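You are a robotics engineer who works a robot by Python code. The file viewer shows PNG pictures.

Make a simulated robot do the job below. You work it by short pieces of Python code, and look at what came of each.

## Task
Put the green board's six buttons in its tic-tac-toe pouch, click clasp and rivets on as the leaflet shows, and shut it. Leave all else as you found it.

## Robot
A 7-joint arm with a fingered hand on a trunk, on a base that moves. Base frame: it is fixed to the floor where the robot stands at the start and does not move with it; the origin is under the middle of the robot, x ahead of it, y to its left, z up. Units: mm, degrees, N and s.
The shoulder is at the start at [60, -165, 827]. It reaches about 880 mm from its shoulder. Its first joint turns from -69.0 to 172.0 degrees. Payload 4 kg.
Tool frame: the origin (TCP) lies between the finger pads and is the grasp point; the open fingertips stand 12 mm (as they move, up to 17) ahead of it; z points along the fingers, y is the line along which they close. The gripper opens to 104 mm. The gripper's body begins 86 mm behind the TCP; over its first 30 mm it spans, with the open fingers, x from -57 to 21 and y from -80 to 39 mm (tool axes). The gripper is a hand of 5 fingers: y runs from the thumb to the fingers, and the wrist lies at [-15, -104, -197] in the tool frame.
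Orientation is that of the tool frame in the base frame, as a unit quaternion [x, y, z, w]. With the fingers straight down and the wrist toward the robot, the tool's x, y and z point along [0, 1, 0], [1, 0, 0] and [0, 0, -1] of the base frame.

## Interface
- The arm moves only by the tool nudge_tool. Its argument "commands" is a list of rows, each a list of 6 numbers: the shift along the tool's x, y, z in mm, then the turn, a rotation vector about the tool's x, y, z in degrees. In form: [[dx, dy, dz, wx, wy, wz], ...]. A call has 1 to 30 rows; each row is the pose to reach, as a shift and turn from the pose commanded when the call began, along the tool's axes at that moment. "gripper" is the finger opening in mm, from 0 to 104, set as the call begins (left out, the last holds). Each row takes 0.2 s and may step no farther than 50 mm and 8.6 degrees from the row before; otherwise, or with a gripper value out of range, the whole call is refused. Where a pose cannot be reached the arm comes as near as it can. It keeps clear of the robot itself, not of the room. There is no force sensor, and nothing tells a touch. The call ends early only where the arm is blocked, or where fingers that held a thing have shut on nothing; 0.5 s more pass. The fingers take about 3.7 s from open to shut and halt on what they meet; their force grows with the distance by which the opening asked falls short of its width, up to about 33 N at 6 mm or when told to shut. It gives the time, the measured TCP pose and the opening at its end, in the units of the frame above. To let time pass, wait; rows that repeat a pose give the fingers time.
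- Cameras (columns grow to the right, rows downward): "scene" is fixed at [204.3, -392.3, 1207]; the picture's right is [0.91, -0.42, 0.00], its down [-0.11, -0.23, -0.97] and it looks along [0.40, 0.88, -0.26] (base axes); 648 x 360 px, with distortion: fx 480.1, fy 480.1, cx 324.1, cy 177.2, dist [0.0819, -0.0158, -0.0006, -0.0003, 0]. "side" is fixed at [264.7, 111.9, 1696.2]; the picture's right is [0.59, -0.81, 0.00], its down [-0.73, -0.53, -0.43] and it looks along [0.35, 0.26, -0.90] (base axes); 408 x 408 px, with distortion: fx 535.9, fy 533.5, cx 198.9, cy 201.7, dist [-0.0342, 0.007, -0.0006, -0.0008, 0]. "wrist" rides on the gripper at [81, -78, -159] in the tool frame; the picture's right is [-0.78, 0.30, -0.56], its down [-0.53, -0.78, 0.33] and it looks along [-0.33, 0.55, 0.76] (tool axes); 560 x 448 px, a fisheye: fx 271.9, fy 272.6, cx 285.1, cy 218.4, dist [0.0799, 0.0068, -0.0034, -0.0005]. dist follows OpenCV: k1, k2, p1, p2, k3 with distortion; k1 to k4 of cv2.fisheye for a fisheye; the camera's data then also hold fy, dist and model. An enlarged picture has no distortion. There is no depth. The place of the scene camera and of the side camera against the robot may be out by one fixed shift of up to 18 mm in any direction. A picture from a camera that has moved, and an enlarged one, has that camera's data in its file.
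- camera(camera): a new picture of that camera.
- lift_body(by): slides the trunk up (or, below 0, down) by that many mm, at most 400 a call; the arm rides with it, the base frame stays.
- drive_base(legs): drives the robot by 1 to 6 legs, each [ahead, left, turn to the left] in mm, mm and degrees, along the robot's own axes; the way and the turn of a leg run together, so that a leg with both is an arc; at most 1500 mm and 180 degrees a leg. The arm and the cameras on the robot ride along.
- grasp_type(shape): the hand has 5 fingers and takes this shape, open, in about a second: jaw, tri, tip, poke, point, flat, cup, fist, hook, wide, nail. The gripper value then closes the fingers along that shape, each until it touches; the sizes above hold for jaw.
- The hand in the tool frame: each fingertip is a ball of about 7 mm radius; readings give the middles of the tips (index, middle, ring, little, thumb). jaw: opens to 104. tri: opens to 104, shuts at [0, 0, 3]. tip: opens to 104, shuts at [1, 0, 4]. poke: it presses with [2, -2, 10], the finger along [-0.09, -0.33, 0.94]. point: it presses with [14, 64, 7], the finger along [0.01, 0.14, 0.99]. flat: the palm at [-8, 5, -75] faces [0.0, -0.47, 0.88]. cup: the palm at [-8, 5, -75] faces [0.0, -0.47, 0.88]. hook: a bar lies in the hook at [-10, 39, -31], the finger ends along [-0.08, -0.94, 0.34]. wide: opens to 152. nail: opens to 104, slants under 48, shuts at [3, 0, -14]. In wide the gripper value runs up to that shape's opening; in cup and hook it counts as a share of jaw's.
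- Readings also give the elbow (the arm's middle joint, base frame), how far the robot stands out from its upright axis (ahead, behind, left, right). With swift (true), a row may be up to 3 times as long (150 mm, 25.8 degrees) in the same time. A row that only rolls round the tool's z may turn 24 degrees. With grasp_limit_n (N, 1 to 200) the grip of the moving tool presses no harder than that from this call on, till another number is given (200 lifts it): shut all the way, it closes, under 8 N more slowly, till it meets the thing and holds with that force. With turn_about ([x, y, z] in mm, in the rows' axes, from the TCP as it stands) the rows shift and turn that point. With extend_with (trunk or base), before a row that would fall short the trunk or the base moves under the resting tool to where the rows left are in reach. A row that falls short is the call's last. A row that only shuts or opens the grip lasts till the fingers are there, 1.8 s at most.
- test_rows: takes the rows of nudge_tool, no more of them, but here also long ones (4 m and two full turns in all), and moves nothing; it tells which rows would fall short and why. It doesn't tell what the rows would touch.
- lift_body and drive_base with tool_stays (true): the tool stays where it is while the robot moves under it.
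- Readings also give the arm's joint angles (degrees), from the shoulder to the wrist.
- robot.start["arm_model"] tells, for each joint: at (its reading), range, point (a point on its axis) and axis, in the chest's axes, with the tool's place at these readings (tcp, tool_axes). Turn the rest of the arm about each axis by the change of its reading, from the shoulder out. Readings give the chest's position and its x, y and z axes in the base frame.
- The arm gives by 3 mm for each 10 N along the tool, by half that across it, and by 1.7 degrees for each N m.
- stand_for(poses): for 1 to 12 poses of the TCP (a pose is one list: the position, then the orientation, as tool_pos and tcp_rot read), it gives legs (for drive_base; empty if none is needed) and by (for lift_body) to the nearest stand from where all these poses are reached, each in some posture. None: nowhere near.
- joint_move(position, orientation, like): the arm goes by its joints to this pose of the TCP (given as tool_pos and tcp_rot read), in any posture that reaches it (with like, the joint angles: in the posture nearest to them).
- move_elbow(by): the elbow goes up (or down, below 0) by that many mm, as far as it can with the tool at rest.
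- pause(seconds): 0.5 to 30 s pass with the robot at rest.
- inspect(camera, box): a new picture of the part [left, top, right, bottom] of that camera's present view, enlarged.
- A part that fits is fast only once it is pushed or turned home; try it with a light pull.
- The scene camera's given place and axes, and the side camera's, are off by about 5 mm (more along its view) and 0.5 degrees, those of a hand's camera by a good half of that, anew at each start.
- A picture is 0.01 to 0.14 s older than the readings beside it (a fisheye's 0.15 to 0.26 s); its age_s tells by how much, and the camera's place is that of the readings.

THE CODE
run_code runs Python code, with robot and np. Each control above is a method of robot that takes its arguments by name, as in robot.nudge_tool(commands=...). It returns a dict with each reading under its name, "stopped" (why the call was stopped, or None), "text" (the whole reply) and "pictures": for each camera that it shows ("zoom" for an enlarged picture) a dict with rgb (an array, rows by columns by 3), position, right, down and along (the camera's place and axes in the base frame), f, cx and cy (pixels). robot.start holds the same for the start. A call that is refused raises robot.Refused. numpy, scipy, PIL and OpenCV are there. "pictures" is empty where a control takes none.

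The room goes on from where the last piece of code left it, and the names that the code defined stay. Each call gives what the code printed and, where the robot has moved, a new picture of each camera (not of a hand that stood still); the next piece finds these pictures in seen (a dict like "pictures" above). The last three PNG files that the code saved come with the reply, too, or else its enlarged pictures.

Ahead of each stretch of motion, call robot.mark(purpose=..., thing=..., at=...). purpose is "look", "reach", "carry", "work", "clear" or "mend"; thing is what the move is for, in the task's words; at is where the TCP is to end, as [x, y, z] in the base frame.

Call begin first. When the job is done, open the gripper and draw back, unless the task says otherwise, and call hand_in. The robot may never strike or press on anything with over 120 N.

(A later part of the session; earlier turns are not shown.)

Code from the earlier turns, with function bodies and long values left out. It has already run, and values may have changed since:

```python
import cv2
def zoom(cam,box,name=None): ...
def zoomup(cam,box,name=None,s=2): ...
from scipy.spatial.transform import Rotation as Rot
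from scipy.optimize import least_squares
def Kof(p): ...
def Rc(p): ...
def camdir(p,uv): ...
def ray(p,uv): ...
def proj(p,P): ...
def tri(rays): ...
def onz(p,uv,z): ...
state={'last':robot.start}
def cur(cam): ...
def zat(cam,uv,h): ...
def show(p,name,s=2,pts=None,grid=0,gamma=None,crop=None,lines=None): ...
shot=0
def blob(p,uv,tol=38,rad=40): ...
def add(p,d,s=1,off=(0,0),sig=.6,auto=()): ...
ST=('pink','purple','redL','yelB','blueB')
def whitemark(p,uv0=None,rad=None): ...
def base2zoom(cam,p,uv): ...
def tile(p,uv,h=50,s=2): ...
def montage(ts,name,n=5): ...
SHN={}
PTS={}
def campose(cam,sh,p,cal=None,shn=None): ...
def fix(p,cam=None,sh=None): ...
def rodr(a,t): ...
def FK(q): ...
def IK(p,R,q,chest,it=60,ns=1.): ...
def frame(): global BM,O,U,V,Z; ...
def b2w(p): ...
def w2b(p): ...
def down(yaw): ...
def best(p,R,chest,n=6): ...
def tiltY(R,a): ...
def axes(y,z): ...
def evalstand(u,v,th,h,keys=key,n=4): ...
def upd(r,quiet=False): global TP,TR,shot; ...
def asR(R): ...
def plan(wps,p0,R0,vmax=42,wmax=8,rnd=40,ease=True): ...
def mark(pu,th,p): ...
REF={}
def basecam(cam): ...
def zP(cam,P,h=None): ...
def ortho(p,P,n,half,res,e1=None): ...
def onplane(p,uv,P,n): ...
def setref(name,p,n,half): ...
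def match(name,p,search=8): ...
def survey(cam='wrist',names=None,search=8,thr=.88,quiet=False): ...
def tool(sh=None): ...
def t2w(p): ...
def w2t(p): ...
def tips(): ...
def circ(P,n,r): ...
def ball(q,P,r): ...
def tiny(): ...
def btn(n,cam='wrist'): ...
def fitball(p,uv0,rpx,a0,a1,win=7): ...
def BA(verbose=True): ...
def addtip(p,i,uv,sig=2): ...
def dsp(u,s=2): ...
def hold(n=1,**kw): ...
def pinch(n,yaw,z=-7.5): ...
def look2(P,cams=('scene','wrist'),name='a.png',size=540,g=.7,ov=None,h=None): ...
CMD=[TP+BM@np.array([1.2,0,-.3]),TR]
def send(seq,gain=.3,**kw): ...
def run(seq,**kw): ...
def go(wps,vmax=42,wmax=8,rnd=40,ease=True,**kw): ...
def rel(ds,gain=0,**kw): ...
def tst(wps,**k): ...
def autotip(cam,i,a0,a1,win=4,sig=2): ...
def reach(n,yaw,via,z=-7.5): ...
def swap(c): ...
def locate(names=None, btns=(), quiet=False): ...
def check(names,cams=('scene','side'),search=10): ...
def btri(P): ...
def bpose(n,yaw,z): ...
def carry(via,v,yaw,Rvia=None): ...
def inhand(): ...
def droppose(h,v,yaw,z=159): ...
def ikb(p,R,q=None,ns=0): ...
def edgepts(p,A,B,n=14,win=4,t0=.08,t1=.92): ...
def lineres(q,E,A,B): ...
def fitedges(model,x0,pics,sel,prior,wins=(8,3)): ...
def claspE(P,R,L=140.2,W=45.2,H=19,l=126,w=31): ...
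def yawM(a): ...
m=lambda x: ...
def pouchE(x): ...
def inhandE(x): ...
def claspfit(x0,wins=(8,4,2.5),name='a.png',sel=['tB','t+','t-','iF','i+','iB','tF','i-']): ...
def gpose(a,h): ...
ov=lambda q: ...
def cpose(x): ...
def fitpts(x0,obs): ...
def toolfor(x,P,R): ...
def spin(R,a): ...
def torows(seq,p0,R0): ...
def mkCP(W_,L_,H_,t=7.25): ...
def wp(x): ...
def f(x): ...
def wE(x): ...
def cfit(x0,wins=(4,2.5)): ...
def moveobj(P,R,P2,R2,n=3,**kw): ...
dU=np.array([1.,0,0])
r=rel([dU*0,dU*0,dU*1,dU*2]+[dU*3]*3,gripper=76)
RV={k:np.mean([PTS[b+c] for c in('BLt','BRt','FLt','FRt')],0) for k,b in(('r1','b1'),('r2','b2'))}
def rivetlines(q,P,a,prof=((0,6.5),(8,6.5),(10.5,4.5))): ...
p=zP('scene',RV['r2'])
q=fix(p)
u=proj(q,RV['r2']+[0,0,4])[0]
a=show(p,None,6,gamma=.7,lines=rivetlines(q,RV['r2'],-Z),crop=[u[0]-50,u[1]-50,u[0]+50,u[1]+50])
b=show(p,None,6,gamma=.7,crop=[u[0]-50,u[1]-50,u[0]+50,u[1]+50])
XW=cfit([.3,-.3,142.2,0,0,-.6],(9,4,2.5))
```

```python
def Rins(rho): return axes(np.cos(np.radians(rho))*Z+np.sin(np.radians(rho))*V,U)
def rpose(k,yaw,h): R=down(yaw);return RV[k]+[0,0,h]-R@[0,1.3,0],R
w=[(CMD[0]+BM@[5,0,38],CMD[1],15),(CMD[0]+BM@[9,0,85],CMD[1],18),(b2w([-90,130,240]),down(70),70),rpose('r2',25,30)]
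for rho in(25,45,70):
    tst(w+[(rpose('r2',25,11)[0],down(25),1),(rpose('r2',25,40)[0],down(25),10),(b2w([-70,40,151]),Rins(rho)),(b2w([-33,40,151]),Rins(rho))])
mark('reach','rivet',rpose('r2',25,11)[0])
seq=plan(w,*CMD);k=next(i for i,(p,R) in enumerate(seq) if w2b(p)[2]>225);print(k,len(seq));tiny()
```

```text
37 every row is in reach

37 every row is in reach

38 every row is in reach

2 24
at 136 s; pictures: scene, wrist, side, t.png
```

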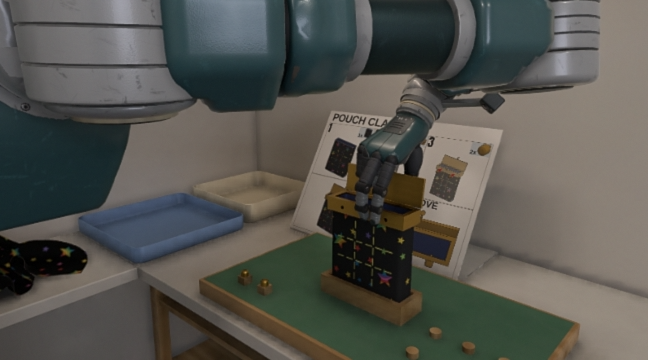

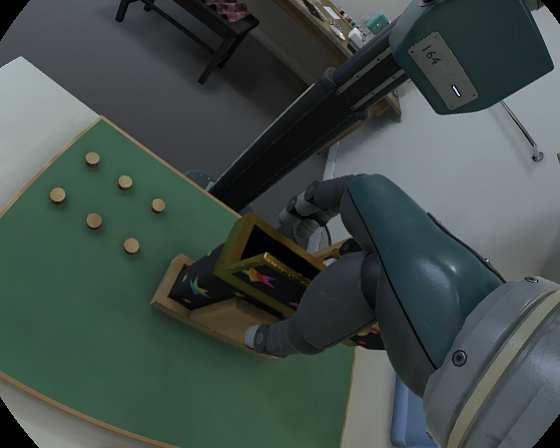

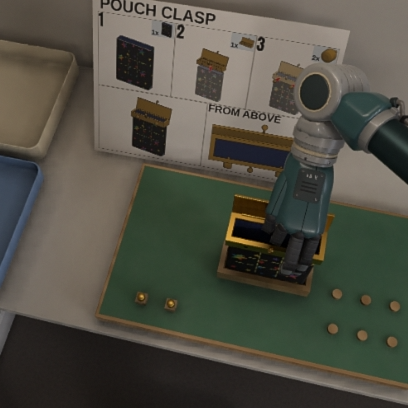

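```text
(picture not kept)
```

```python
mark('clear','clasp',w[1][0]);go(w[:2],vmax=30)
mark('reach','rivet',rpose('r2',25,11)[0]);r=go(w[2:],gripper=23);print(r['fingertips'])
upd(robot.pause(seconds=.5))
for n in ST+('holeL','holeR'): REF['_'+n]=REF.pop(n)
PREF={n[1:]:REF.pop(n) for n in list(REF) if n[0]=='_'}
locate()
print('rivet in tool',w2t(RV['r2']))
look2(RV['r2']+[0,0,15],('scene','wrist','side'),size=500,ov=lambda q:[ball(q,t,r) for t,r in zip(tips()[[0,1,4]],(7.1,7.1,8))]+rivetlines(q,RV['r2'],-Z,((0,6.5),(7,6.5))));
```

```text
shot 55 t 137.5 stop None B [ 11.64 -30.48 241.31] grip 78.5 q [ 100.   26. -101.   72.  134. -114. -130.]
   rows 5 err [ 1.7  -1.41 -1.25] [0.15 0.08 0.06]
shot 56 t 142.5 stop None B [-96.56 140.65  43.31] grip 21.6 q [  92.   15. -124.  126.   30.  -68.  107.]
   rows 22 err [-0.5   1.15  0.55] [-0.08 -0.08  0.06]
[[8.7, 19.2, 3.9], [-9.4, 18.3, 3.6], [-24.6, -7.4, -54.4], [-37.4, -7.6, -61.6], [-0.3, -18.8, 3.4]]
shot 57 t 143.0 stop None B [-96.89 140.14  44.11] grip 21.6 q [  92.   15. -124.  126.   30.  -68.  107.]
   locate 11 [ 0.68 -0.59 -0.66] [ 0.03 -0.08 -0.05] rms 0.62
rivet in tool [-0.1   1.38 30.69]
at 143 s; pictures: scene, wrist, side, a.png
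```

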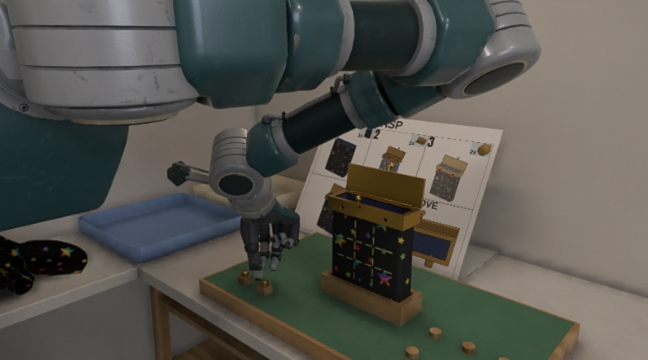

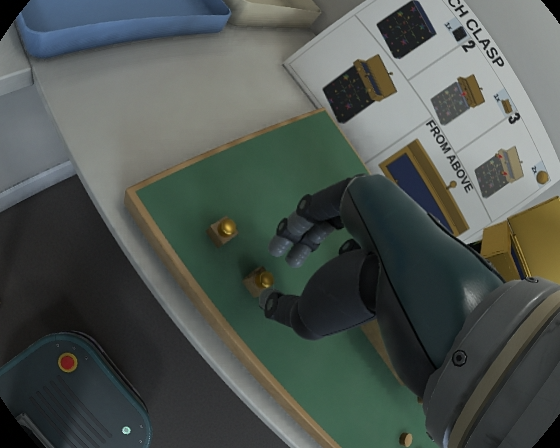

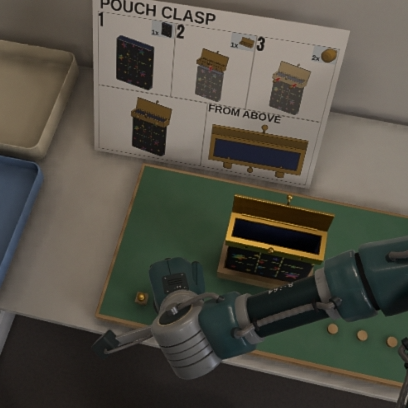

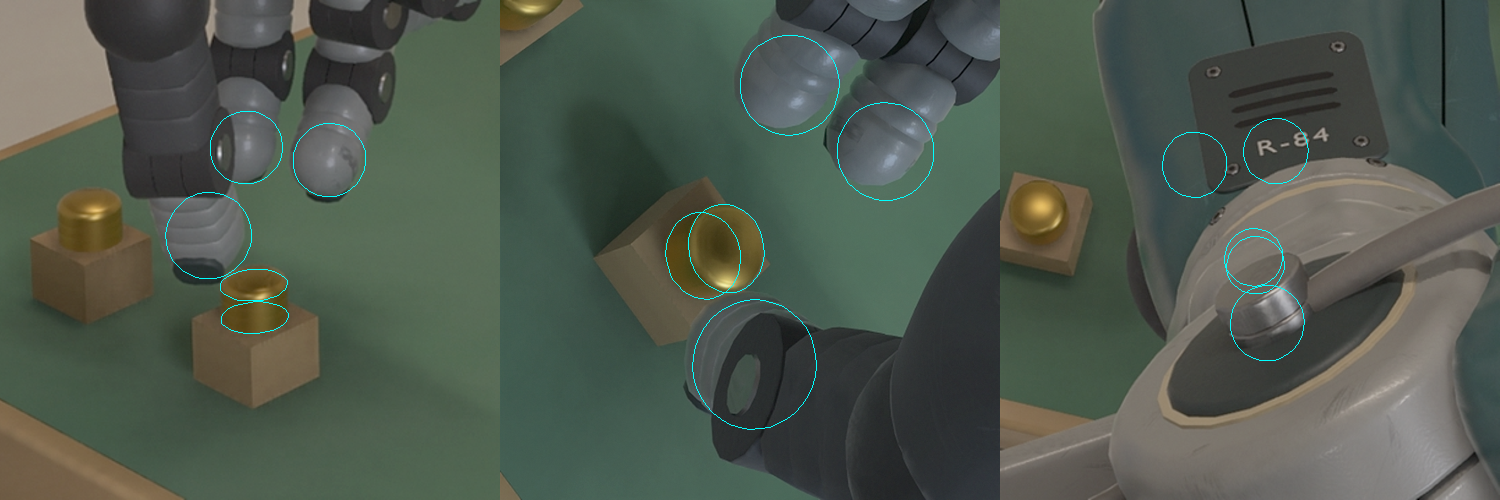

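```python
def rivgrasp(k,zt=11):
    d=(RV[k]-t2w([0,1.3,zt]))@BM;n=SHN[shot].copy()
    rel([d*[1,1,.35],d*[1,1,.7],d*[1,1,.9],d]);SHN[shot]=n;print(w2t(RV[k]))
    r=hold(1,gripper=0,grasp_limit_n=12);print(r['fingertips']);locate();print('rivet in tool',w2t(RV[k]))
    look2(RV[k]+[0,0,8],('scene','wrist'),size=600,ov=lambda q:rivetlines(q,RV[k],-Z,((0,6.5),(7,6.5))));
rivgrasp('r2')
```

```text
shot 58 t 144.2 stop None B [-96.29 139.77  22.71] grip 21.6 q [  90.   15. -126.  124.   27.  -67.  108.]
   rows 4 err [-0.22 -0.02 -0.52] [0.02 0.02 0.04]
[0.48 1.02 9.29]
shot 59 t 145.9 stop None B [-95.88 139.71  22.91] grip 6.9 q [  90.   15. -126.  124.   27.  -67.  108.]
[[9.4, 5.5, 2.4], [-8.4, 9.9, 3.8], [-23.6, -7.4, -59.2], [-36.1, -7.8, -65.1], [0.6, -10.8, 1.7]]
   locate 10 [ 0.41  1.06 -0.52] [ 0.08 -0.13 -0.01] rms 0.68
rivet in tool [-0.88  0.2   9.64]
at 146 s; pictures: scene, wrist, side, a.png
```

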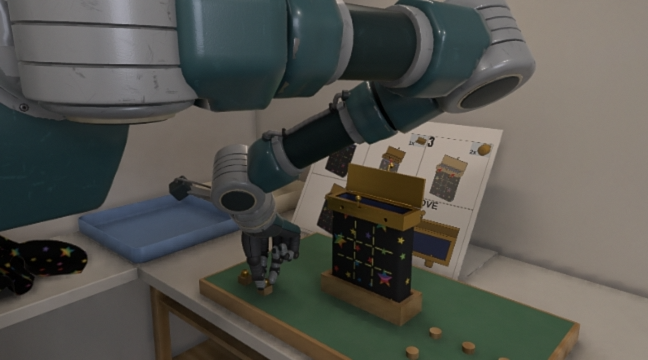

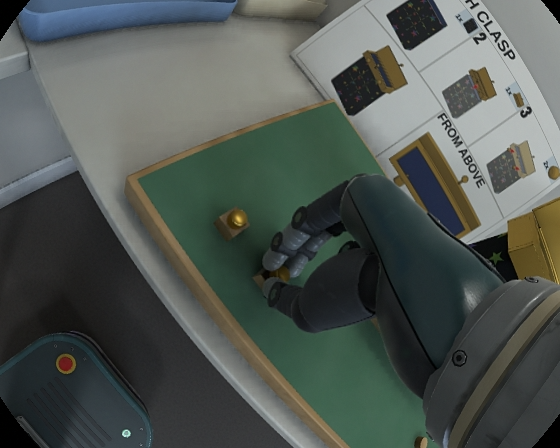

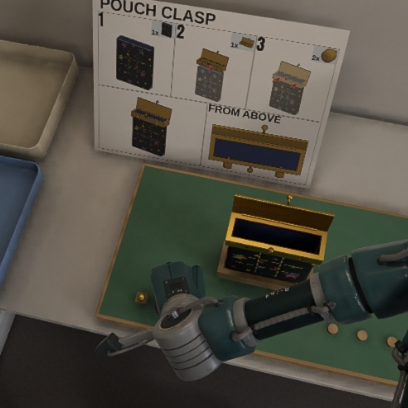

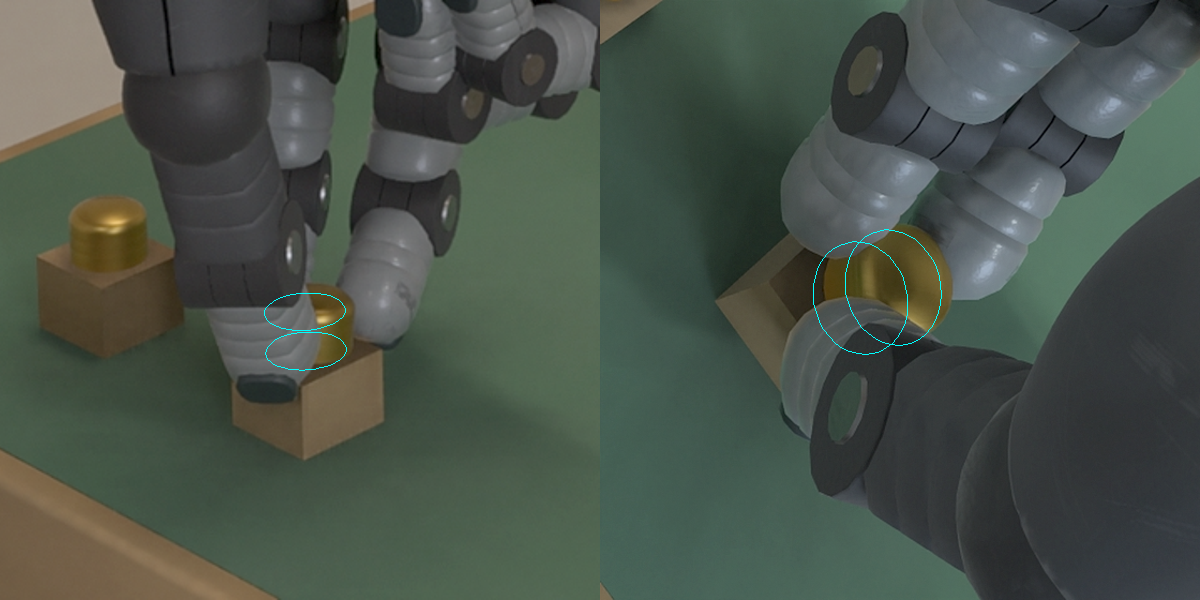

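```python
mark('carry','rivet',b2w([-33,40,151]))
r=rel([[0,0,4],[0,0,9],[0,0,15],[0,0,22],[0,0,30]],gain=.3);print(r['fingertips'])
def big(P,cams=('scene','wrist','side'),half=18,size=520,ov=None,name='a.png',g=.6):
    ims=[];out={}
    for c in cams:
        p=zP(c,P);q=fix(p);u=proj(q,P)[0];hp=int(np.linalg.norm(ball(q,P,half)-u,axis=1).mean());o=np.round(u-hp).astype(int);s=size/(2*hp)
        ims.append(show(p,None,s,gamma=g,lines=ov(q) if ov else None).crop([round(o[0]*s),round(o[1]*s),round(o[0]*s)+size,round(o[1]*s)+size]));out[c]=(p,np.round(o*s)/s,s,len(ims)-1,size)
    montage(ims,name);return out
def bigray(B,c,uv):
    p,o,s,i,size=B[c];return ray(fix(p),dsp((uv[0]-i*size,uv[1]),s)+o)
B1=big(t2w([-1,1,10]),('scene','wrist'),size=700)
```

```text
shot 60 t 147.2 stop None B [-96.08 138.49  53.61] grip 5.9 q [  93.   16. -123.  127.   31.  -68.  106.]
   rows 5 err [-0.02 -1.31  0.38] [0.02 0.02 0.04]
[[9.1, 4.4, 2.9], [-8.3, 9.8, 2.7], [-25.3, -5.1, -65.1], [-37.2, -6.6, -69.8], [0.5, -10.6, 2.4]]
at 147 s; pictures: scene, wrist, side, a.png
```

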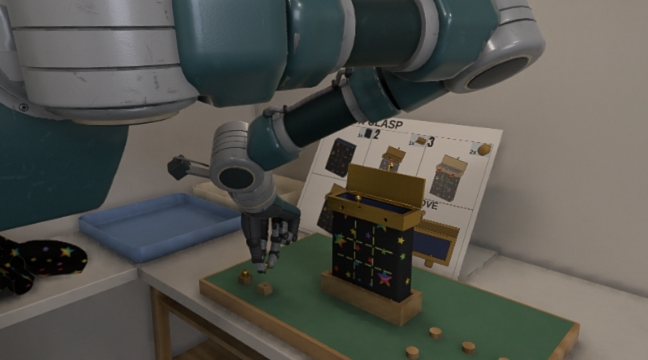

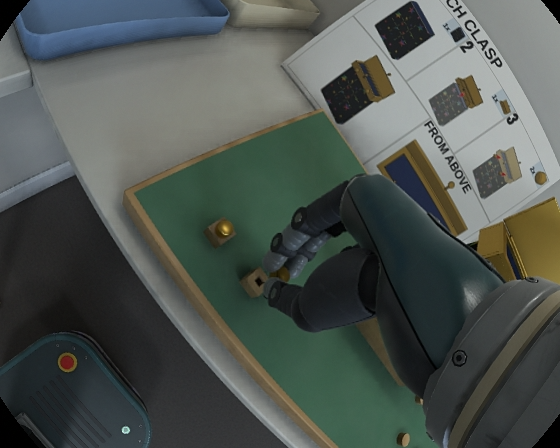

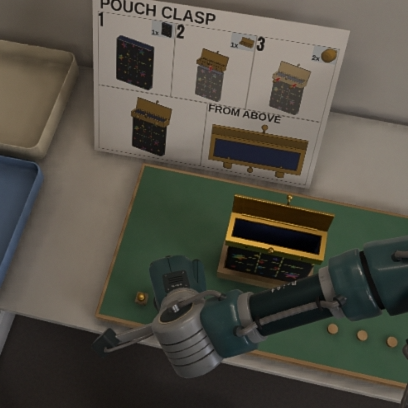

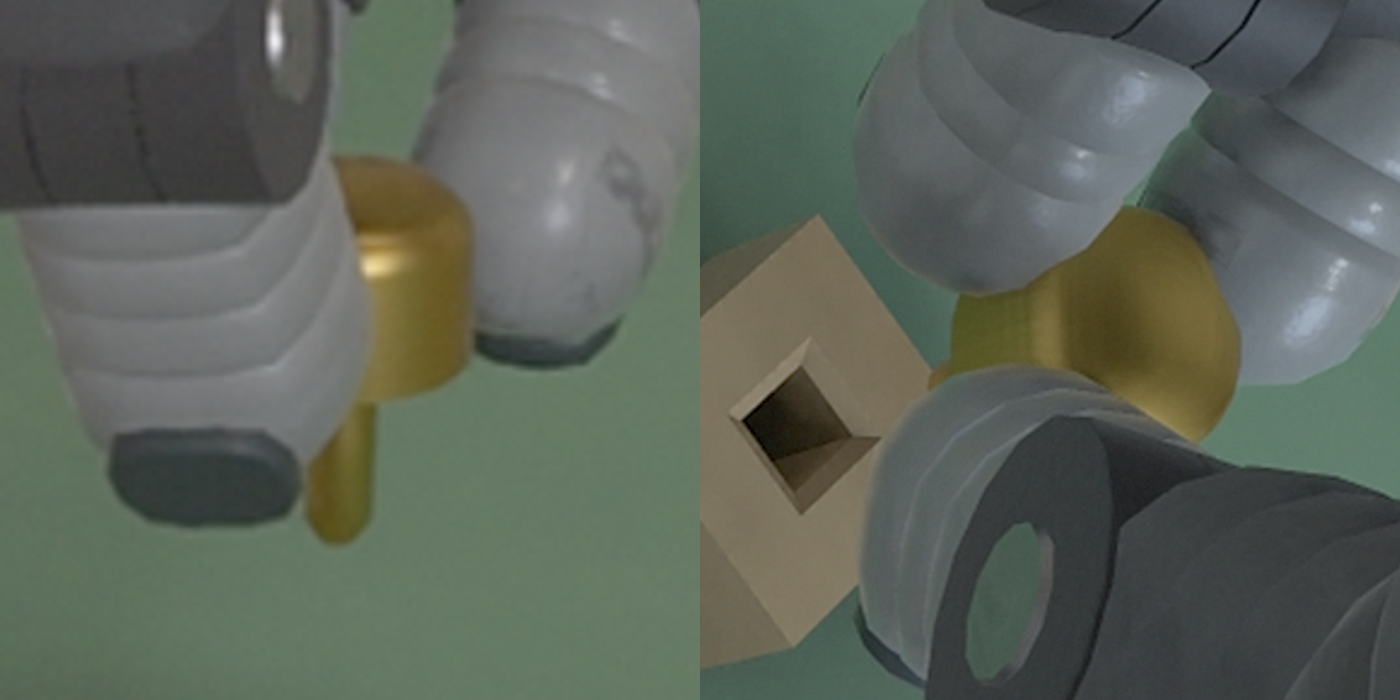

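```python
HEAD=((0,6.45),(7,6.45),(8.3,5.3),(9,3));PIN=((0,1.7),(-9.8,1.7),(-11,.9))
def hull(q,P,a,prof):
    pts=np.vstack([proj(q,circ(P-a*h,a,r)) for h,r in prof]).astype(np.float32);return cv2.convexHull(pts).reshape(-1,2)
def rivw(x):
    a=np.array([x[3],x[4],57.3]);a/=np.linalg.norm(a);return t2w(x[:3]),tool()[1].apply(a)
def rivov(x): return lambda q:[np.vstack([h,h[:1]]) for h in(hull(q,*rivw(x),HEAD),hull(q,*rivw(x),PIN))]
def sdist(H,u):
    H=H.astype(float);A=H;B=np.roll(H,-1,0);d=B-A;t=np.clip(((u-A)*d).sum(1)/((d*d).sum(1)+1e-12),0,1);m=np.linalg.norm(A+t[:,None]*d-u,axis=1).min()
    return m*(1 if cv2.pointPolygonTest(H.astype(np.float32),(float(u[0]),float(u[1])),False)<0 else -1)
def rivfit(B,pts,x0,prior=(2,2,1.5,4,4)):
    x0=np.array(x0,float);Q={c:fix(B[c][0]) for c in B}
    def f(x):
        r=[]
        for (c,part),L in pts.items():
            p,o,s,i,size=B[c];H=hull(Q[c],*rivw(x),HEAD if part=='h' else PIN);k=np.linalg.norm(Q[c]['position']-TP)/p['f']
            r+=[sdist(H,dsp((u[0]-i*size,u[1]),s)+o)*k/.15 for u in L]
        return np.r_[r,(x-x0)/prior]
    s=least_squares(f,x0,diff_step=None,jac=lambda x:np.array([(f(x+d)-f(x-d))/.04 for d in np.eye(5)*.02]).T,loss='soft_l1');print('rivet',s.x,'res',(s.fun[:-5]*.15).round(2));return s.x
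XR=rivfit(B1,{('scene','h'):[(360,156),(420,170),(462,202),(472,260),(471,350),(440,386),(385,401)],('scene','p'):[(377,420),(374,500),(307,500),(338,546)],('wrist','h'):[(1140,207),(1195,245),(1232,315),(1240,370),(1215,425),(951,330),(953,360),(960,298)],('wrist','p'):[(930,378),(945,366)]},[-2,.5,9,0,0])
B1=big(t2w([-1,1,10]),('scene','wrist'),size=500,ov=rivov(XR),name='b.png')
XW=cfit(XW)
def hole(side_,x=None): P,R=wp(XW if x is None else x);return P+R@[22.15,-40*side_,9],-R[:,0]
def inspose(side_,gap,x,rho=42):
    Hp,n=hole(side_);R=Rins(rho);a=np.array([x[3],x[4],57.3]);a/=np.linalg.norm(a)
    c=np.cross(R@a,n);R=Rot.from_rotvec(c).as_matrix()@R
    return Hp-n*(11+gap)-R@x[:3],R
pe,Re=inspose(1,7,XR);print(w2b(hole(1)[0]),w2b(pe))
w=[(pe+BM@[-40,0,0],Re,35),(pe,Re)];tst(w)
q=state['last']['joint angles']
for p,R in plan(w,*CMD)[::2]: print(w2b(p).round(),w2b(p+R.apply([-45,32,-40])).round(),w2b(p+R.apply([9,42,-30])).round(),w2b(p+R.apply([86,-86,-170])).round(),w2b(p+R.apply([-15,-104,-197])).round())
```

```text
rivet [-1.07  0.31  9.35  1.94 -2.46] res [ 0.03 -0.12 -0.1  -0.1  -0.01  0.13  0.13  0.02 -0.03  0.06 -0.42  0.19  0.03  0.02  0.22 -0.09  0.05 -0.09 -0.   -0.1  -0.06]
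   edge res [('sc', 'bF', 0.04), ('sc', 'b+', -0.11), ('sc', 'vB+', 0.03), ('sc', 'vF-', -0.01), ('sc', 't-', 0.01), ('si', 'tF', 0.05), ('si', 't+', -0.14), ('si', 't-', 0.29), ('si', 'iF', 0.04), ('si', 'i+', -0.16), ('si', 'i-', 0.28), ('si', 'iB', -0.15)]
clasp [ -0.28  -0.57 142.24   0.13  -0.53  -0.21]
[-22.37  39.5  151.12] [-49.65  40.15 149.42]
15 every row is in reach

[-96. 137.  56.] [-50. 110.  98.] [-63. 163.  87.] [-218.  179.  220.] [-193.   80.  249.]
[-95. 124.  69.] [-59. 100. 121.] [-71. 152. 106.] [-252.  166.  199.] [-231.   69.  237.]
[-94. 108.  84.] [-72.  88. 145.] [-82. 139. 124.] [-282.  149.  166.] [-268.   54.  213.]
[-93.  93.  98.] [-88.  76. 164.] [-93. 125. 140.] [-297.  128.  127.] [-293.   36.  180.]
[-92.  77. 113.] [-104.   63.  179.] [-104.  111.  152.] [-297.  105.   86.] [-305.   15.  142.]
[-91.  62. 128.] [-119.   49.  189.] [-113.   97.  161.] [-283.   80.   47.] [-301.   -9.  102.]
[-86.  47. 143.] [-128.   35.  194.] [-117.   82.  166.] [-249.   54.   13.] [-279.  -33.   66.]
[-50.  40. 149.] [-93.  28. 201.] [-81.  75. 173.] [-212.   47.   17.] [-242.  -41.   70.]
at 147 s; pictures: scene, wrist, side, b.png, a.png
```

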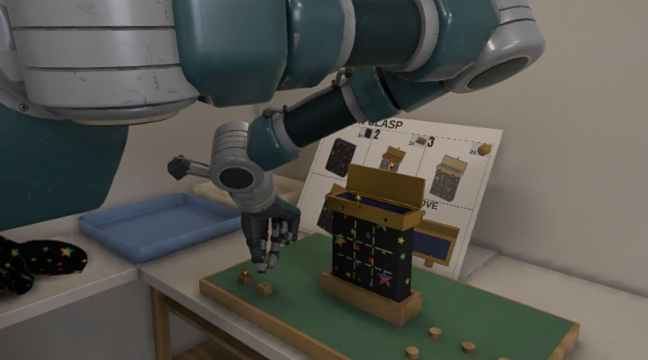

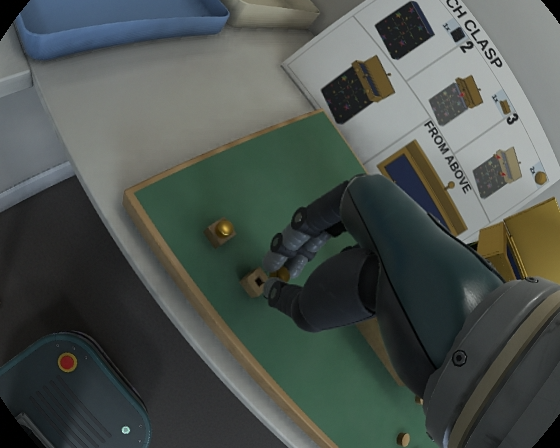

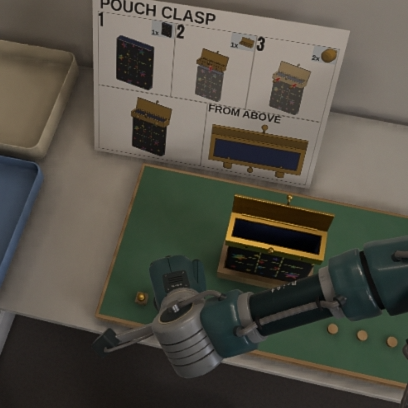

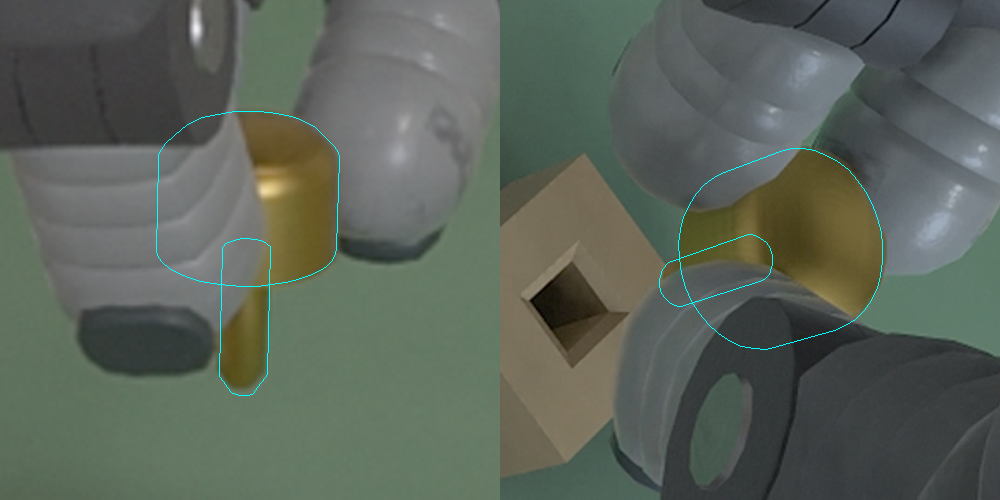

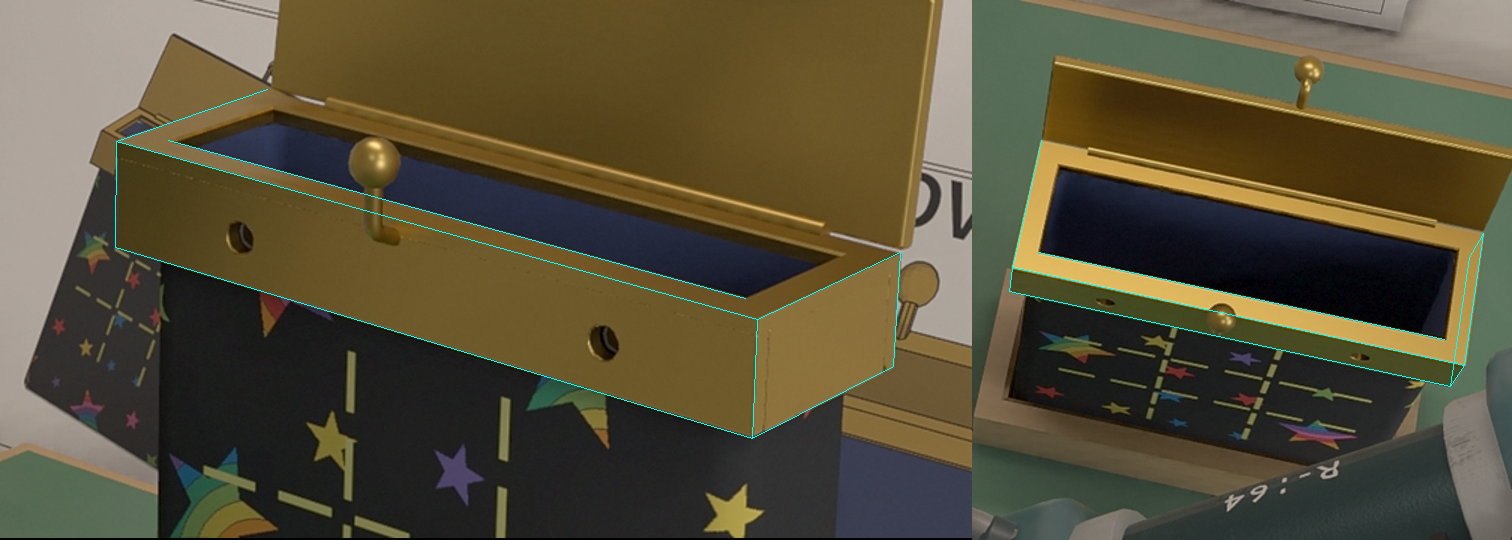

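```python
mark('carry','rivet',pe);r=go(w,vmax=32);print(w2b(r['elbow']))
upd(robot.pause(seconds=.5))
holeov=lambda s:(lambda q:[proj(q,circ(*hole(s),3))])
B1=big(t2w([-1,1,16]),size=520,half=20,ov=lambda q:rivov(XR)(q)+holeov(1)(q),name='b.png')
B1=big(t2w([-1,1,16]),size=520,half=20)
```

```text
shot 61 t 150.8 stop None B [-49.82  39.37 150.91] grip 6.4 q [  67.   33. -137.  118.  -83. -103.   73.]
   rows 15 err [-0.18 -0.78  1.5 ] [ 0.18  0.04 -0.26]
[-155.94 -276.17  266.91]
shot 62 t 151.3 stop None B [-49.96  39.32 150.91] grip 5.7 q [  67.   33. -138.  118.  -83. -103.   73.]
at 151 s; pictures: scene, wrist, side, b.png, a.png
```

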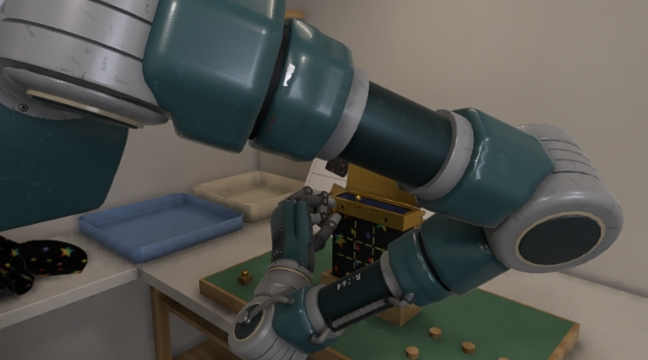

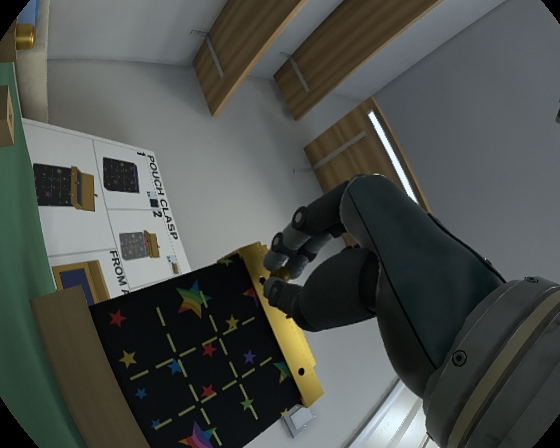

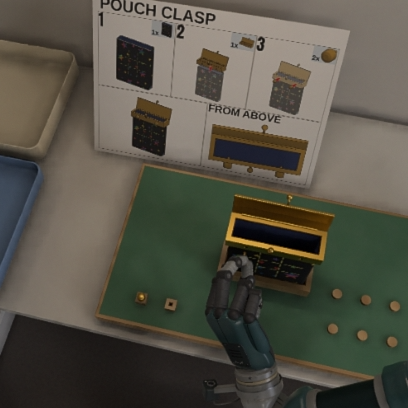

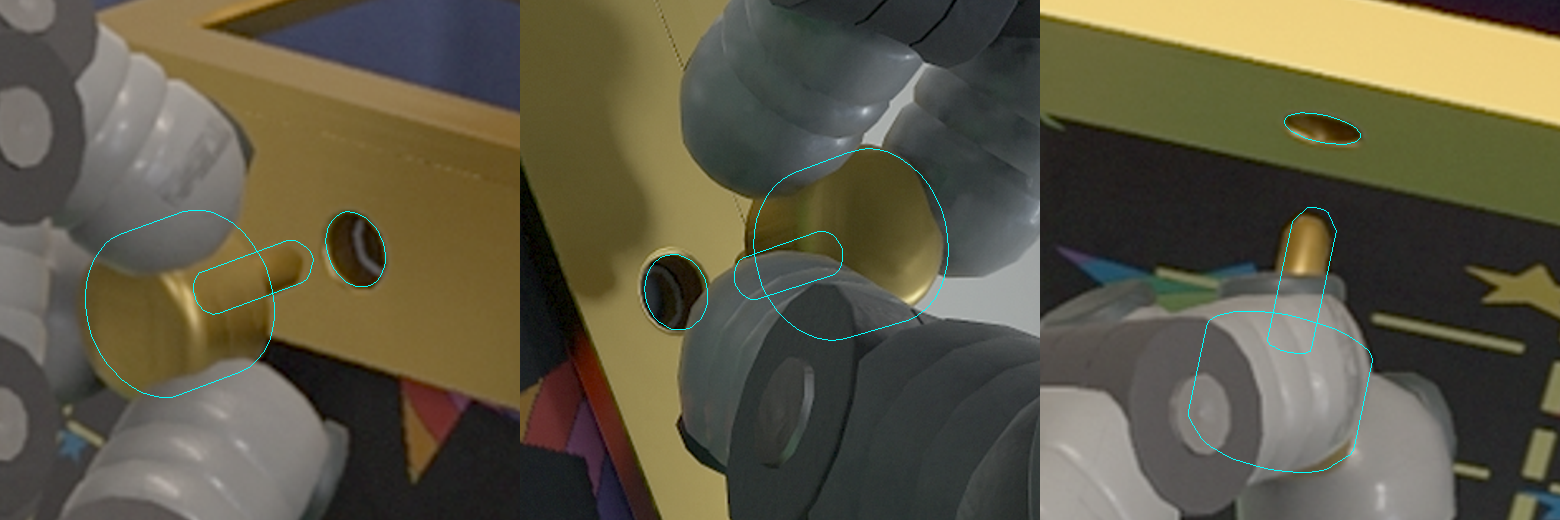

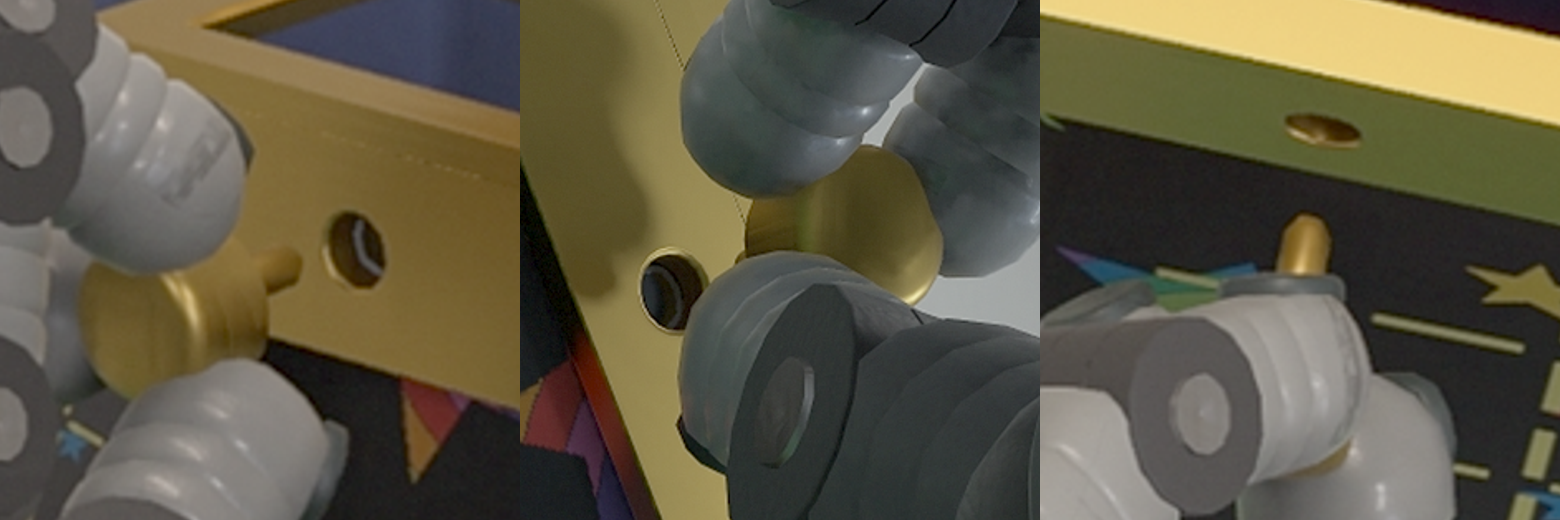

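```python
PIN=((0,1.7),(-9.3,1.7),(-10.5,.9))
tp,e=tri([bigray(B1,'scene',(296,263)),bigray(B1,'side',(1308,217))]);print('tip',w2b(tp),e)
hp,e=tri([bigray(B1,'scene',(354,249)),bigray(B1,'side',(1323,130))]);print('hole',w2b(hp),e,w2b(hole(1)[0]))
XR2=rivfit(B1,{('scene','h'):[(80,310),(86,352),(110,388),(88,272),(268,315),(262,352),(252,262)],('scene','p'):[(285,246),(265,252),(280,291),(302,264)],('side','p'):[(1280,245),(1278,265),(1330,240),(1326,268),(1308,212)],('wrist','h'):[(880,147),(915,178),(938,225),(941,265),(920,300),(745,235),(752,204)]},XR)
P,a=rivw(XR2);print('head',w2b(P),'tip',w2b(P+10.5*a),'axis deg',np.degrees(a@BM),np.degrees(hole(1)[1]@BM));tiny()
```

```text
tip [-30.01  39.19 151.98] [0.1, 0.1]
hole [-22.54  39.45 151.22] [0.0, 0.0] [-22.37  39.5  151.12]
rivet [-0.26  0.08  9.12 -0.02 -0.8 ] res [-0.02  0.14  0.27 -0.1   0.03 -0.01  0.1   0.01 -0.11 -0.09 -0.09  0.18 -0.    0.08  0.23  0.35  0.23 -0.1  -0.    0.22 -0.11 -0.05  0.01]
head [-40.87  39.13 151.7 ] tip [-30.39  38.98 152.22] axis deg [57.22 -0.85  2.87] [57.29 -0.21  0.53]
at 151 s; pictures: t.png
```

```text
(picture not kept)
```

```python
mark('work','rivet',TP+U*18)
tp=b2w([-30.1,39.15,152.05]);hp=b2w([-22.5,39.45,151.2])
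dR=Rot.from_rotvec(np.radians(1.5)*V).as_matrix()
moveobj(tp,np.eye(3),hp-U*1.2,dR,n=3)
B1=big(hp-U*4,('scene','side'),size=560,half=14,ov=lambda q:holeov(1)(q)+[proj(q,np.array([hp,hp-U*20]))])
```

```text
shot 63 t 152.1 stop None B [-43.82  40.14 149.81] grip 5.8 q [  64.   36. -132.  118.  -84.  -98.   73.]
   rows 3 err [-0.5  -0.07  0.28] [-0.05 -0.4  -0.29]
at 152 s; pictures: scene, wrist, side, a.png
```

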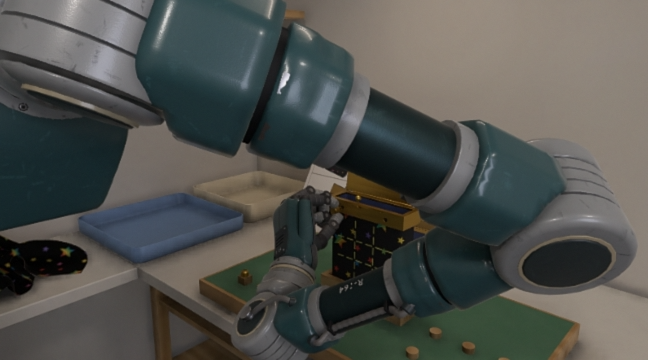

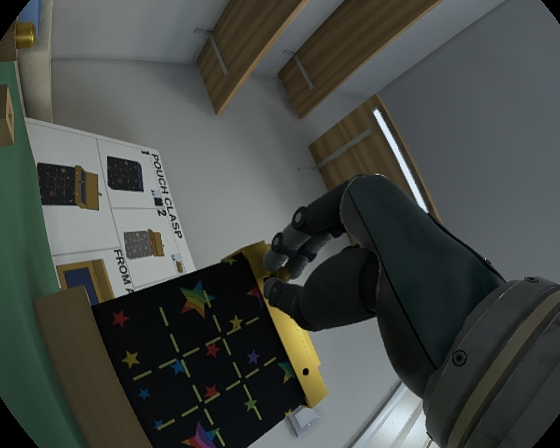

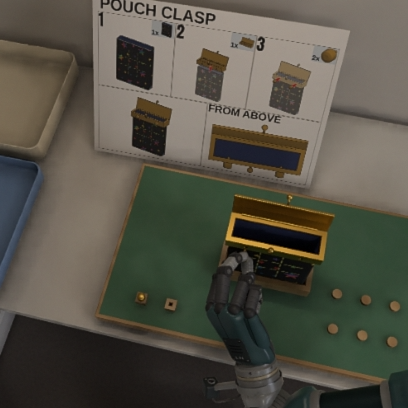

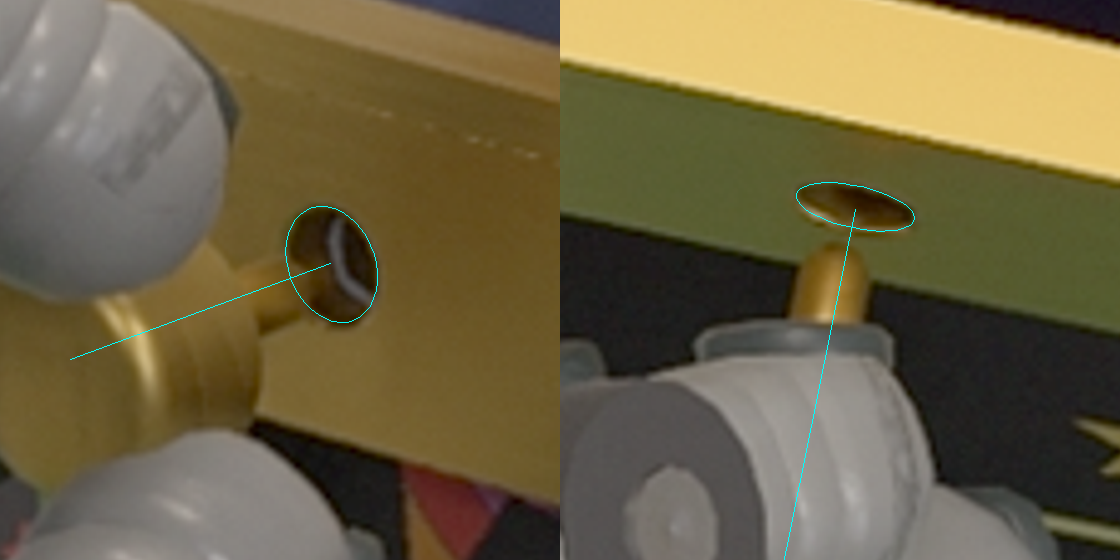

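```python
rel([[1,-.4,.6],[3,-.4,.6],[5,-.4,.6],[7,-.4,.6],[9,-.4,.6]])
B1=big(hp-U*4,('scene','side'),size=560,half=18,ov=lambda q:holeov(1)(q)+[proj(q,np.array([hp,hp-U*20]))]);print(state['last']['fingertips'])
```

```text
shot 64 t 153.6 stop None B [-34.13  39.86 149.51] grip 5.8 q [  58.   40. -123.  117.  -87.  -90.   74.]
   rows 5 err [ 0.19  0.05 -0.62] [ 0.14 -0.36 -0.25]
[[7.4, 5.5, 3.2], [-8.8, 9.0, 2.3], [-25.1, -4.2, -65.3], [-37.2, -6.6, -69.8], [0.5, -10.6, 2.4]]
at 154 s; pictures: scene, wrist, side, a.png
```

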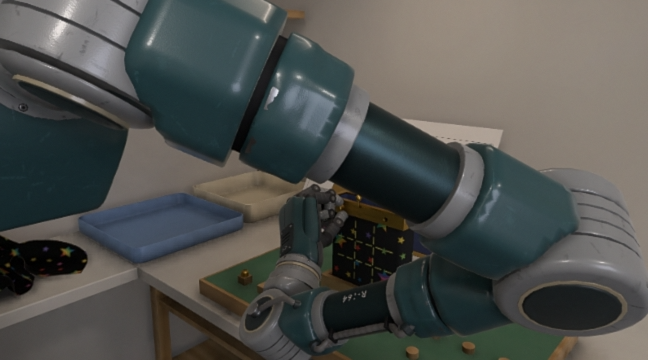

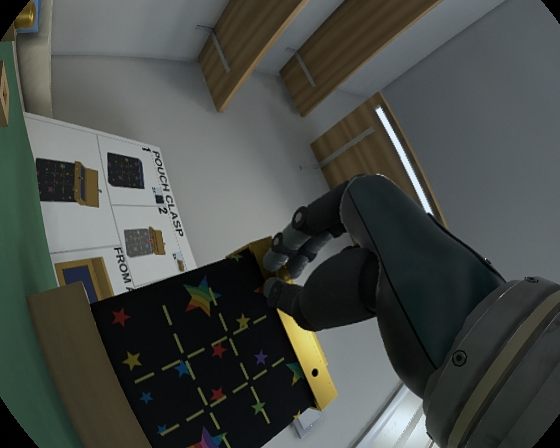

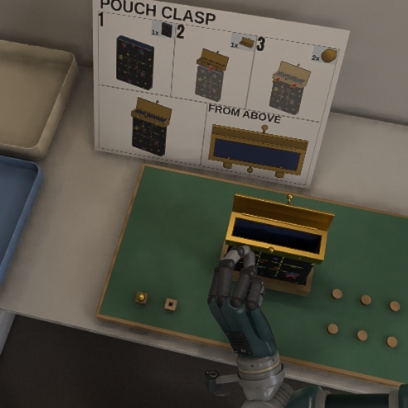

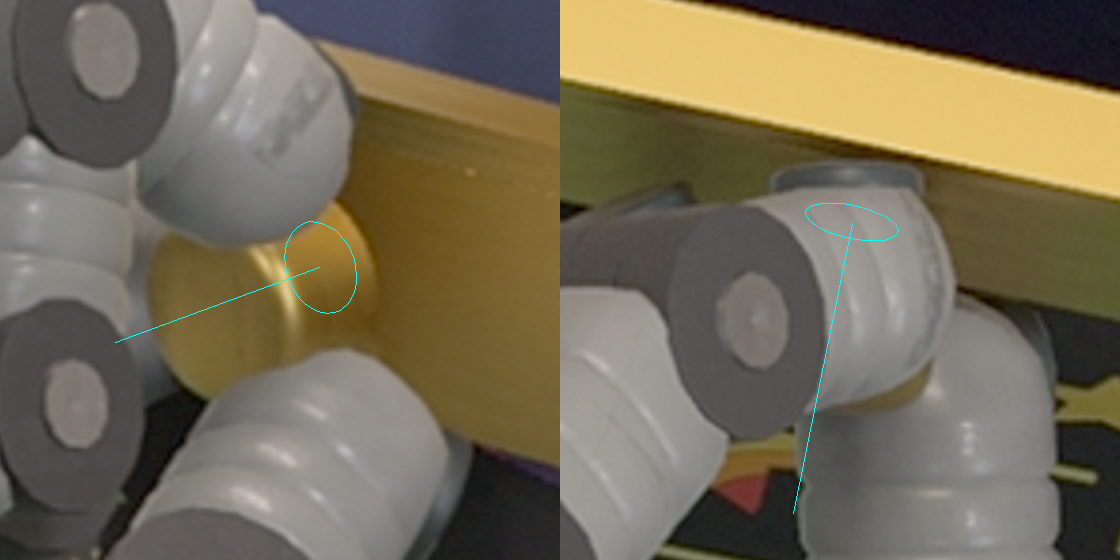

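```python
r=rel([[2,0,.3],[4,0,.3],[6,0,.3],[8,0,.3]]);print(r['fingertips'],w2b(r['elbow']))
B1=big(hp+U*0,('scene','side','wrist'),size=520,half=20,ov=lambda q:holeov(1)(q)+[proj(q,np.array([hp,hp-U*20]))]+[proj(q,np.array(wE(XW)[k])) for k in('tF','iF','bF')]);
```

```text
shot 65 t 154.6 stop None B [-32.65  39.76 149.11] grip 5.8 q [  58.   40. -123.  117.  -86.  -89.   74.]
   rows 4 err [-6.33 -0.05 -1.32] [-0.11  0.07 -0.08]
[[7.9, 5.3, 3.4], [-8.8, 9.0, 2.3], [-25.1, -4.2, -65.3], [-37.2, -6.6, -69.8], [-1.6, -10.6, 1.9]] [-198.4  -309.19  247.31]
at 155 s; pictures: scene, wrist, side, a.png
```

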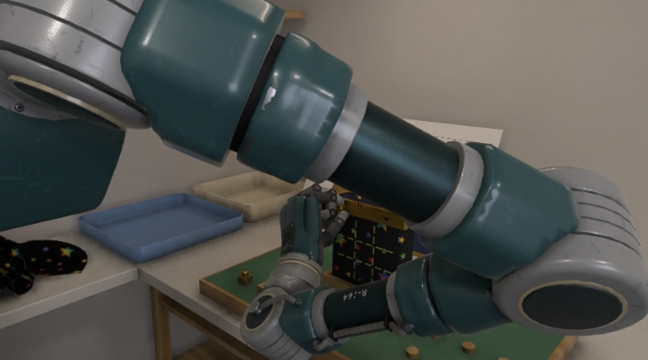

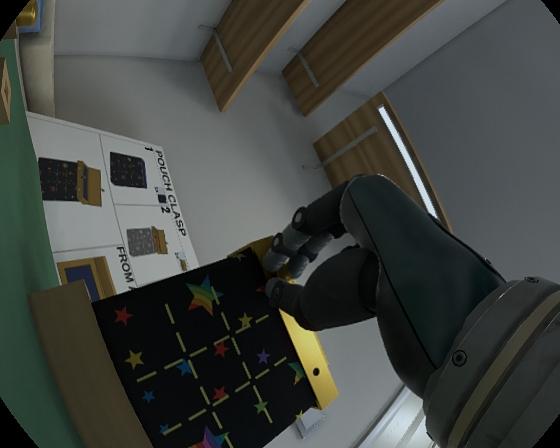

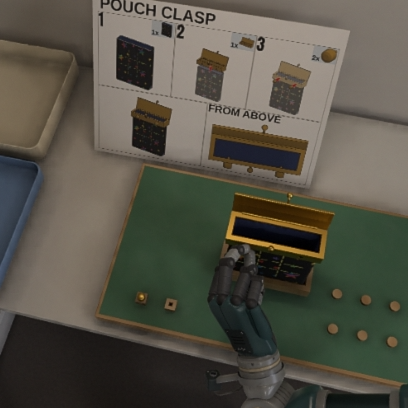

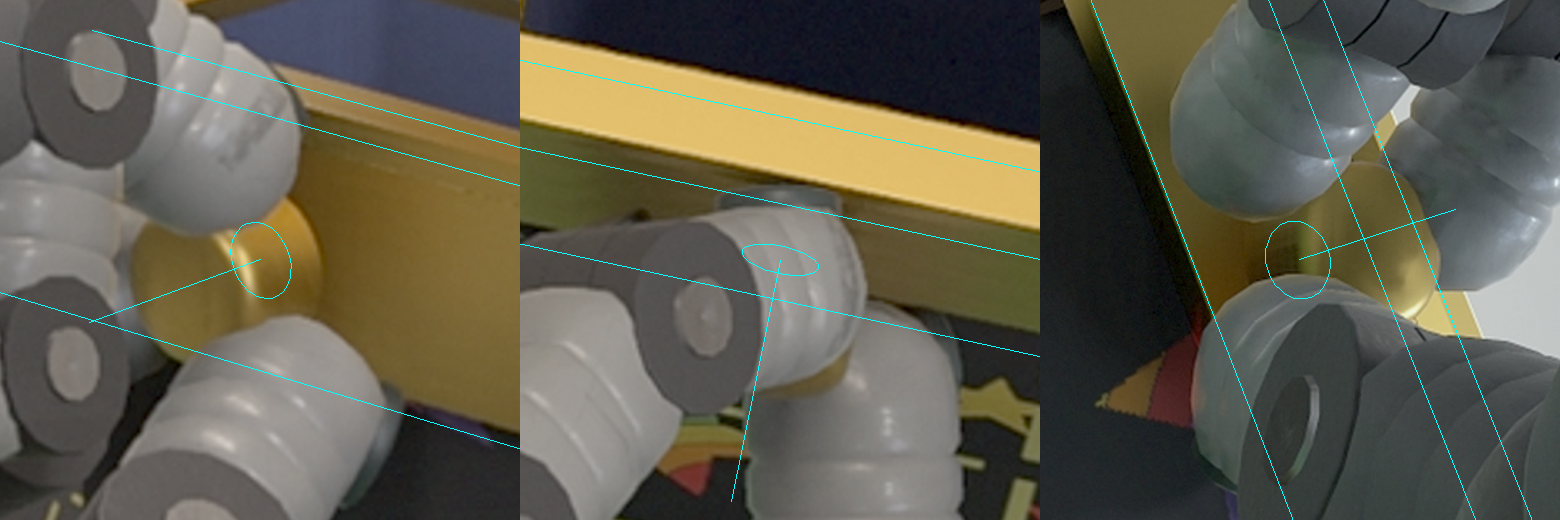

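```python
def cfit2(x0,wins=(9,4,2.5),scene=('bF','b+','vF-'),side=('tF','t+','t-','iF','i+','i-','iB')):
    P=b2w(x0[:3])+[0,0,6];a=zP('scene',P,32);b=zP('side',P,58)
    x=fitedges(wE,np.array(x0),{'scene':a,'side':b},{'scene':scene,'side':side},[3,3,.05,.1,.3,3],wins);print('clasp',x,'holes',w2b(hole(1,x)[0]),w2b(hole(-1,x)[0]));return x
X2=cfit2([1.5,-.5,142.2,.1,.2,-.7])
B1=big(hp+U*0,('scene','wrist'),size=750,half=16,g=.55)
```

```text
edge res [('sc', 'bF', 0.02), ('sc', 'b+', -0.08), ('si', 'tF', -0.04), ('si', 't+', -0.18), ('si', 't-', 0.22), ('si', 'iF', -0.06), ('si', 'i+', -0.23), ('si', 'i-', 0.21), ('si', 'iB', 0.13)]
clasp [  1.65  -0.38 142.26  -0.15   0.58  -0.23] holes [-20.25  39.73 151.38] [-20.56 -40.27 151.59]
at 155 s; pictures: a.png
```

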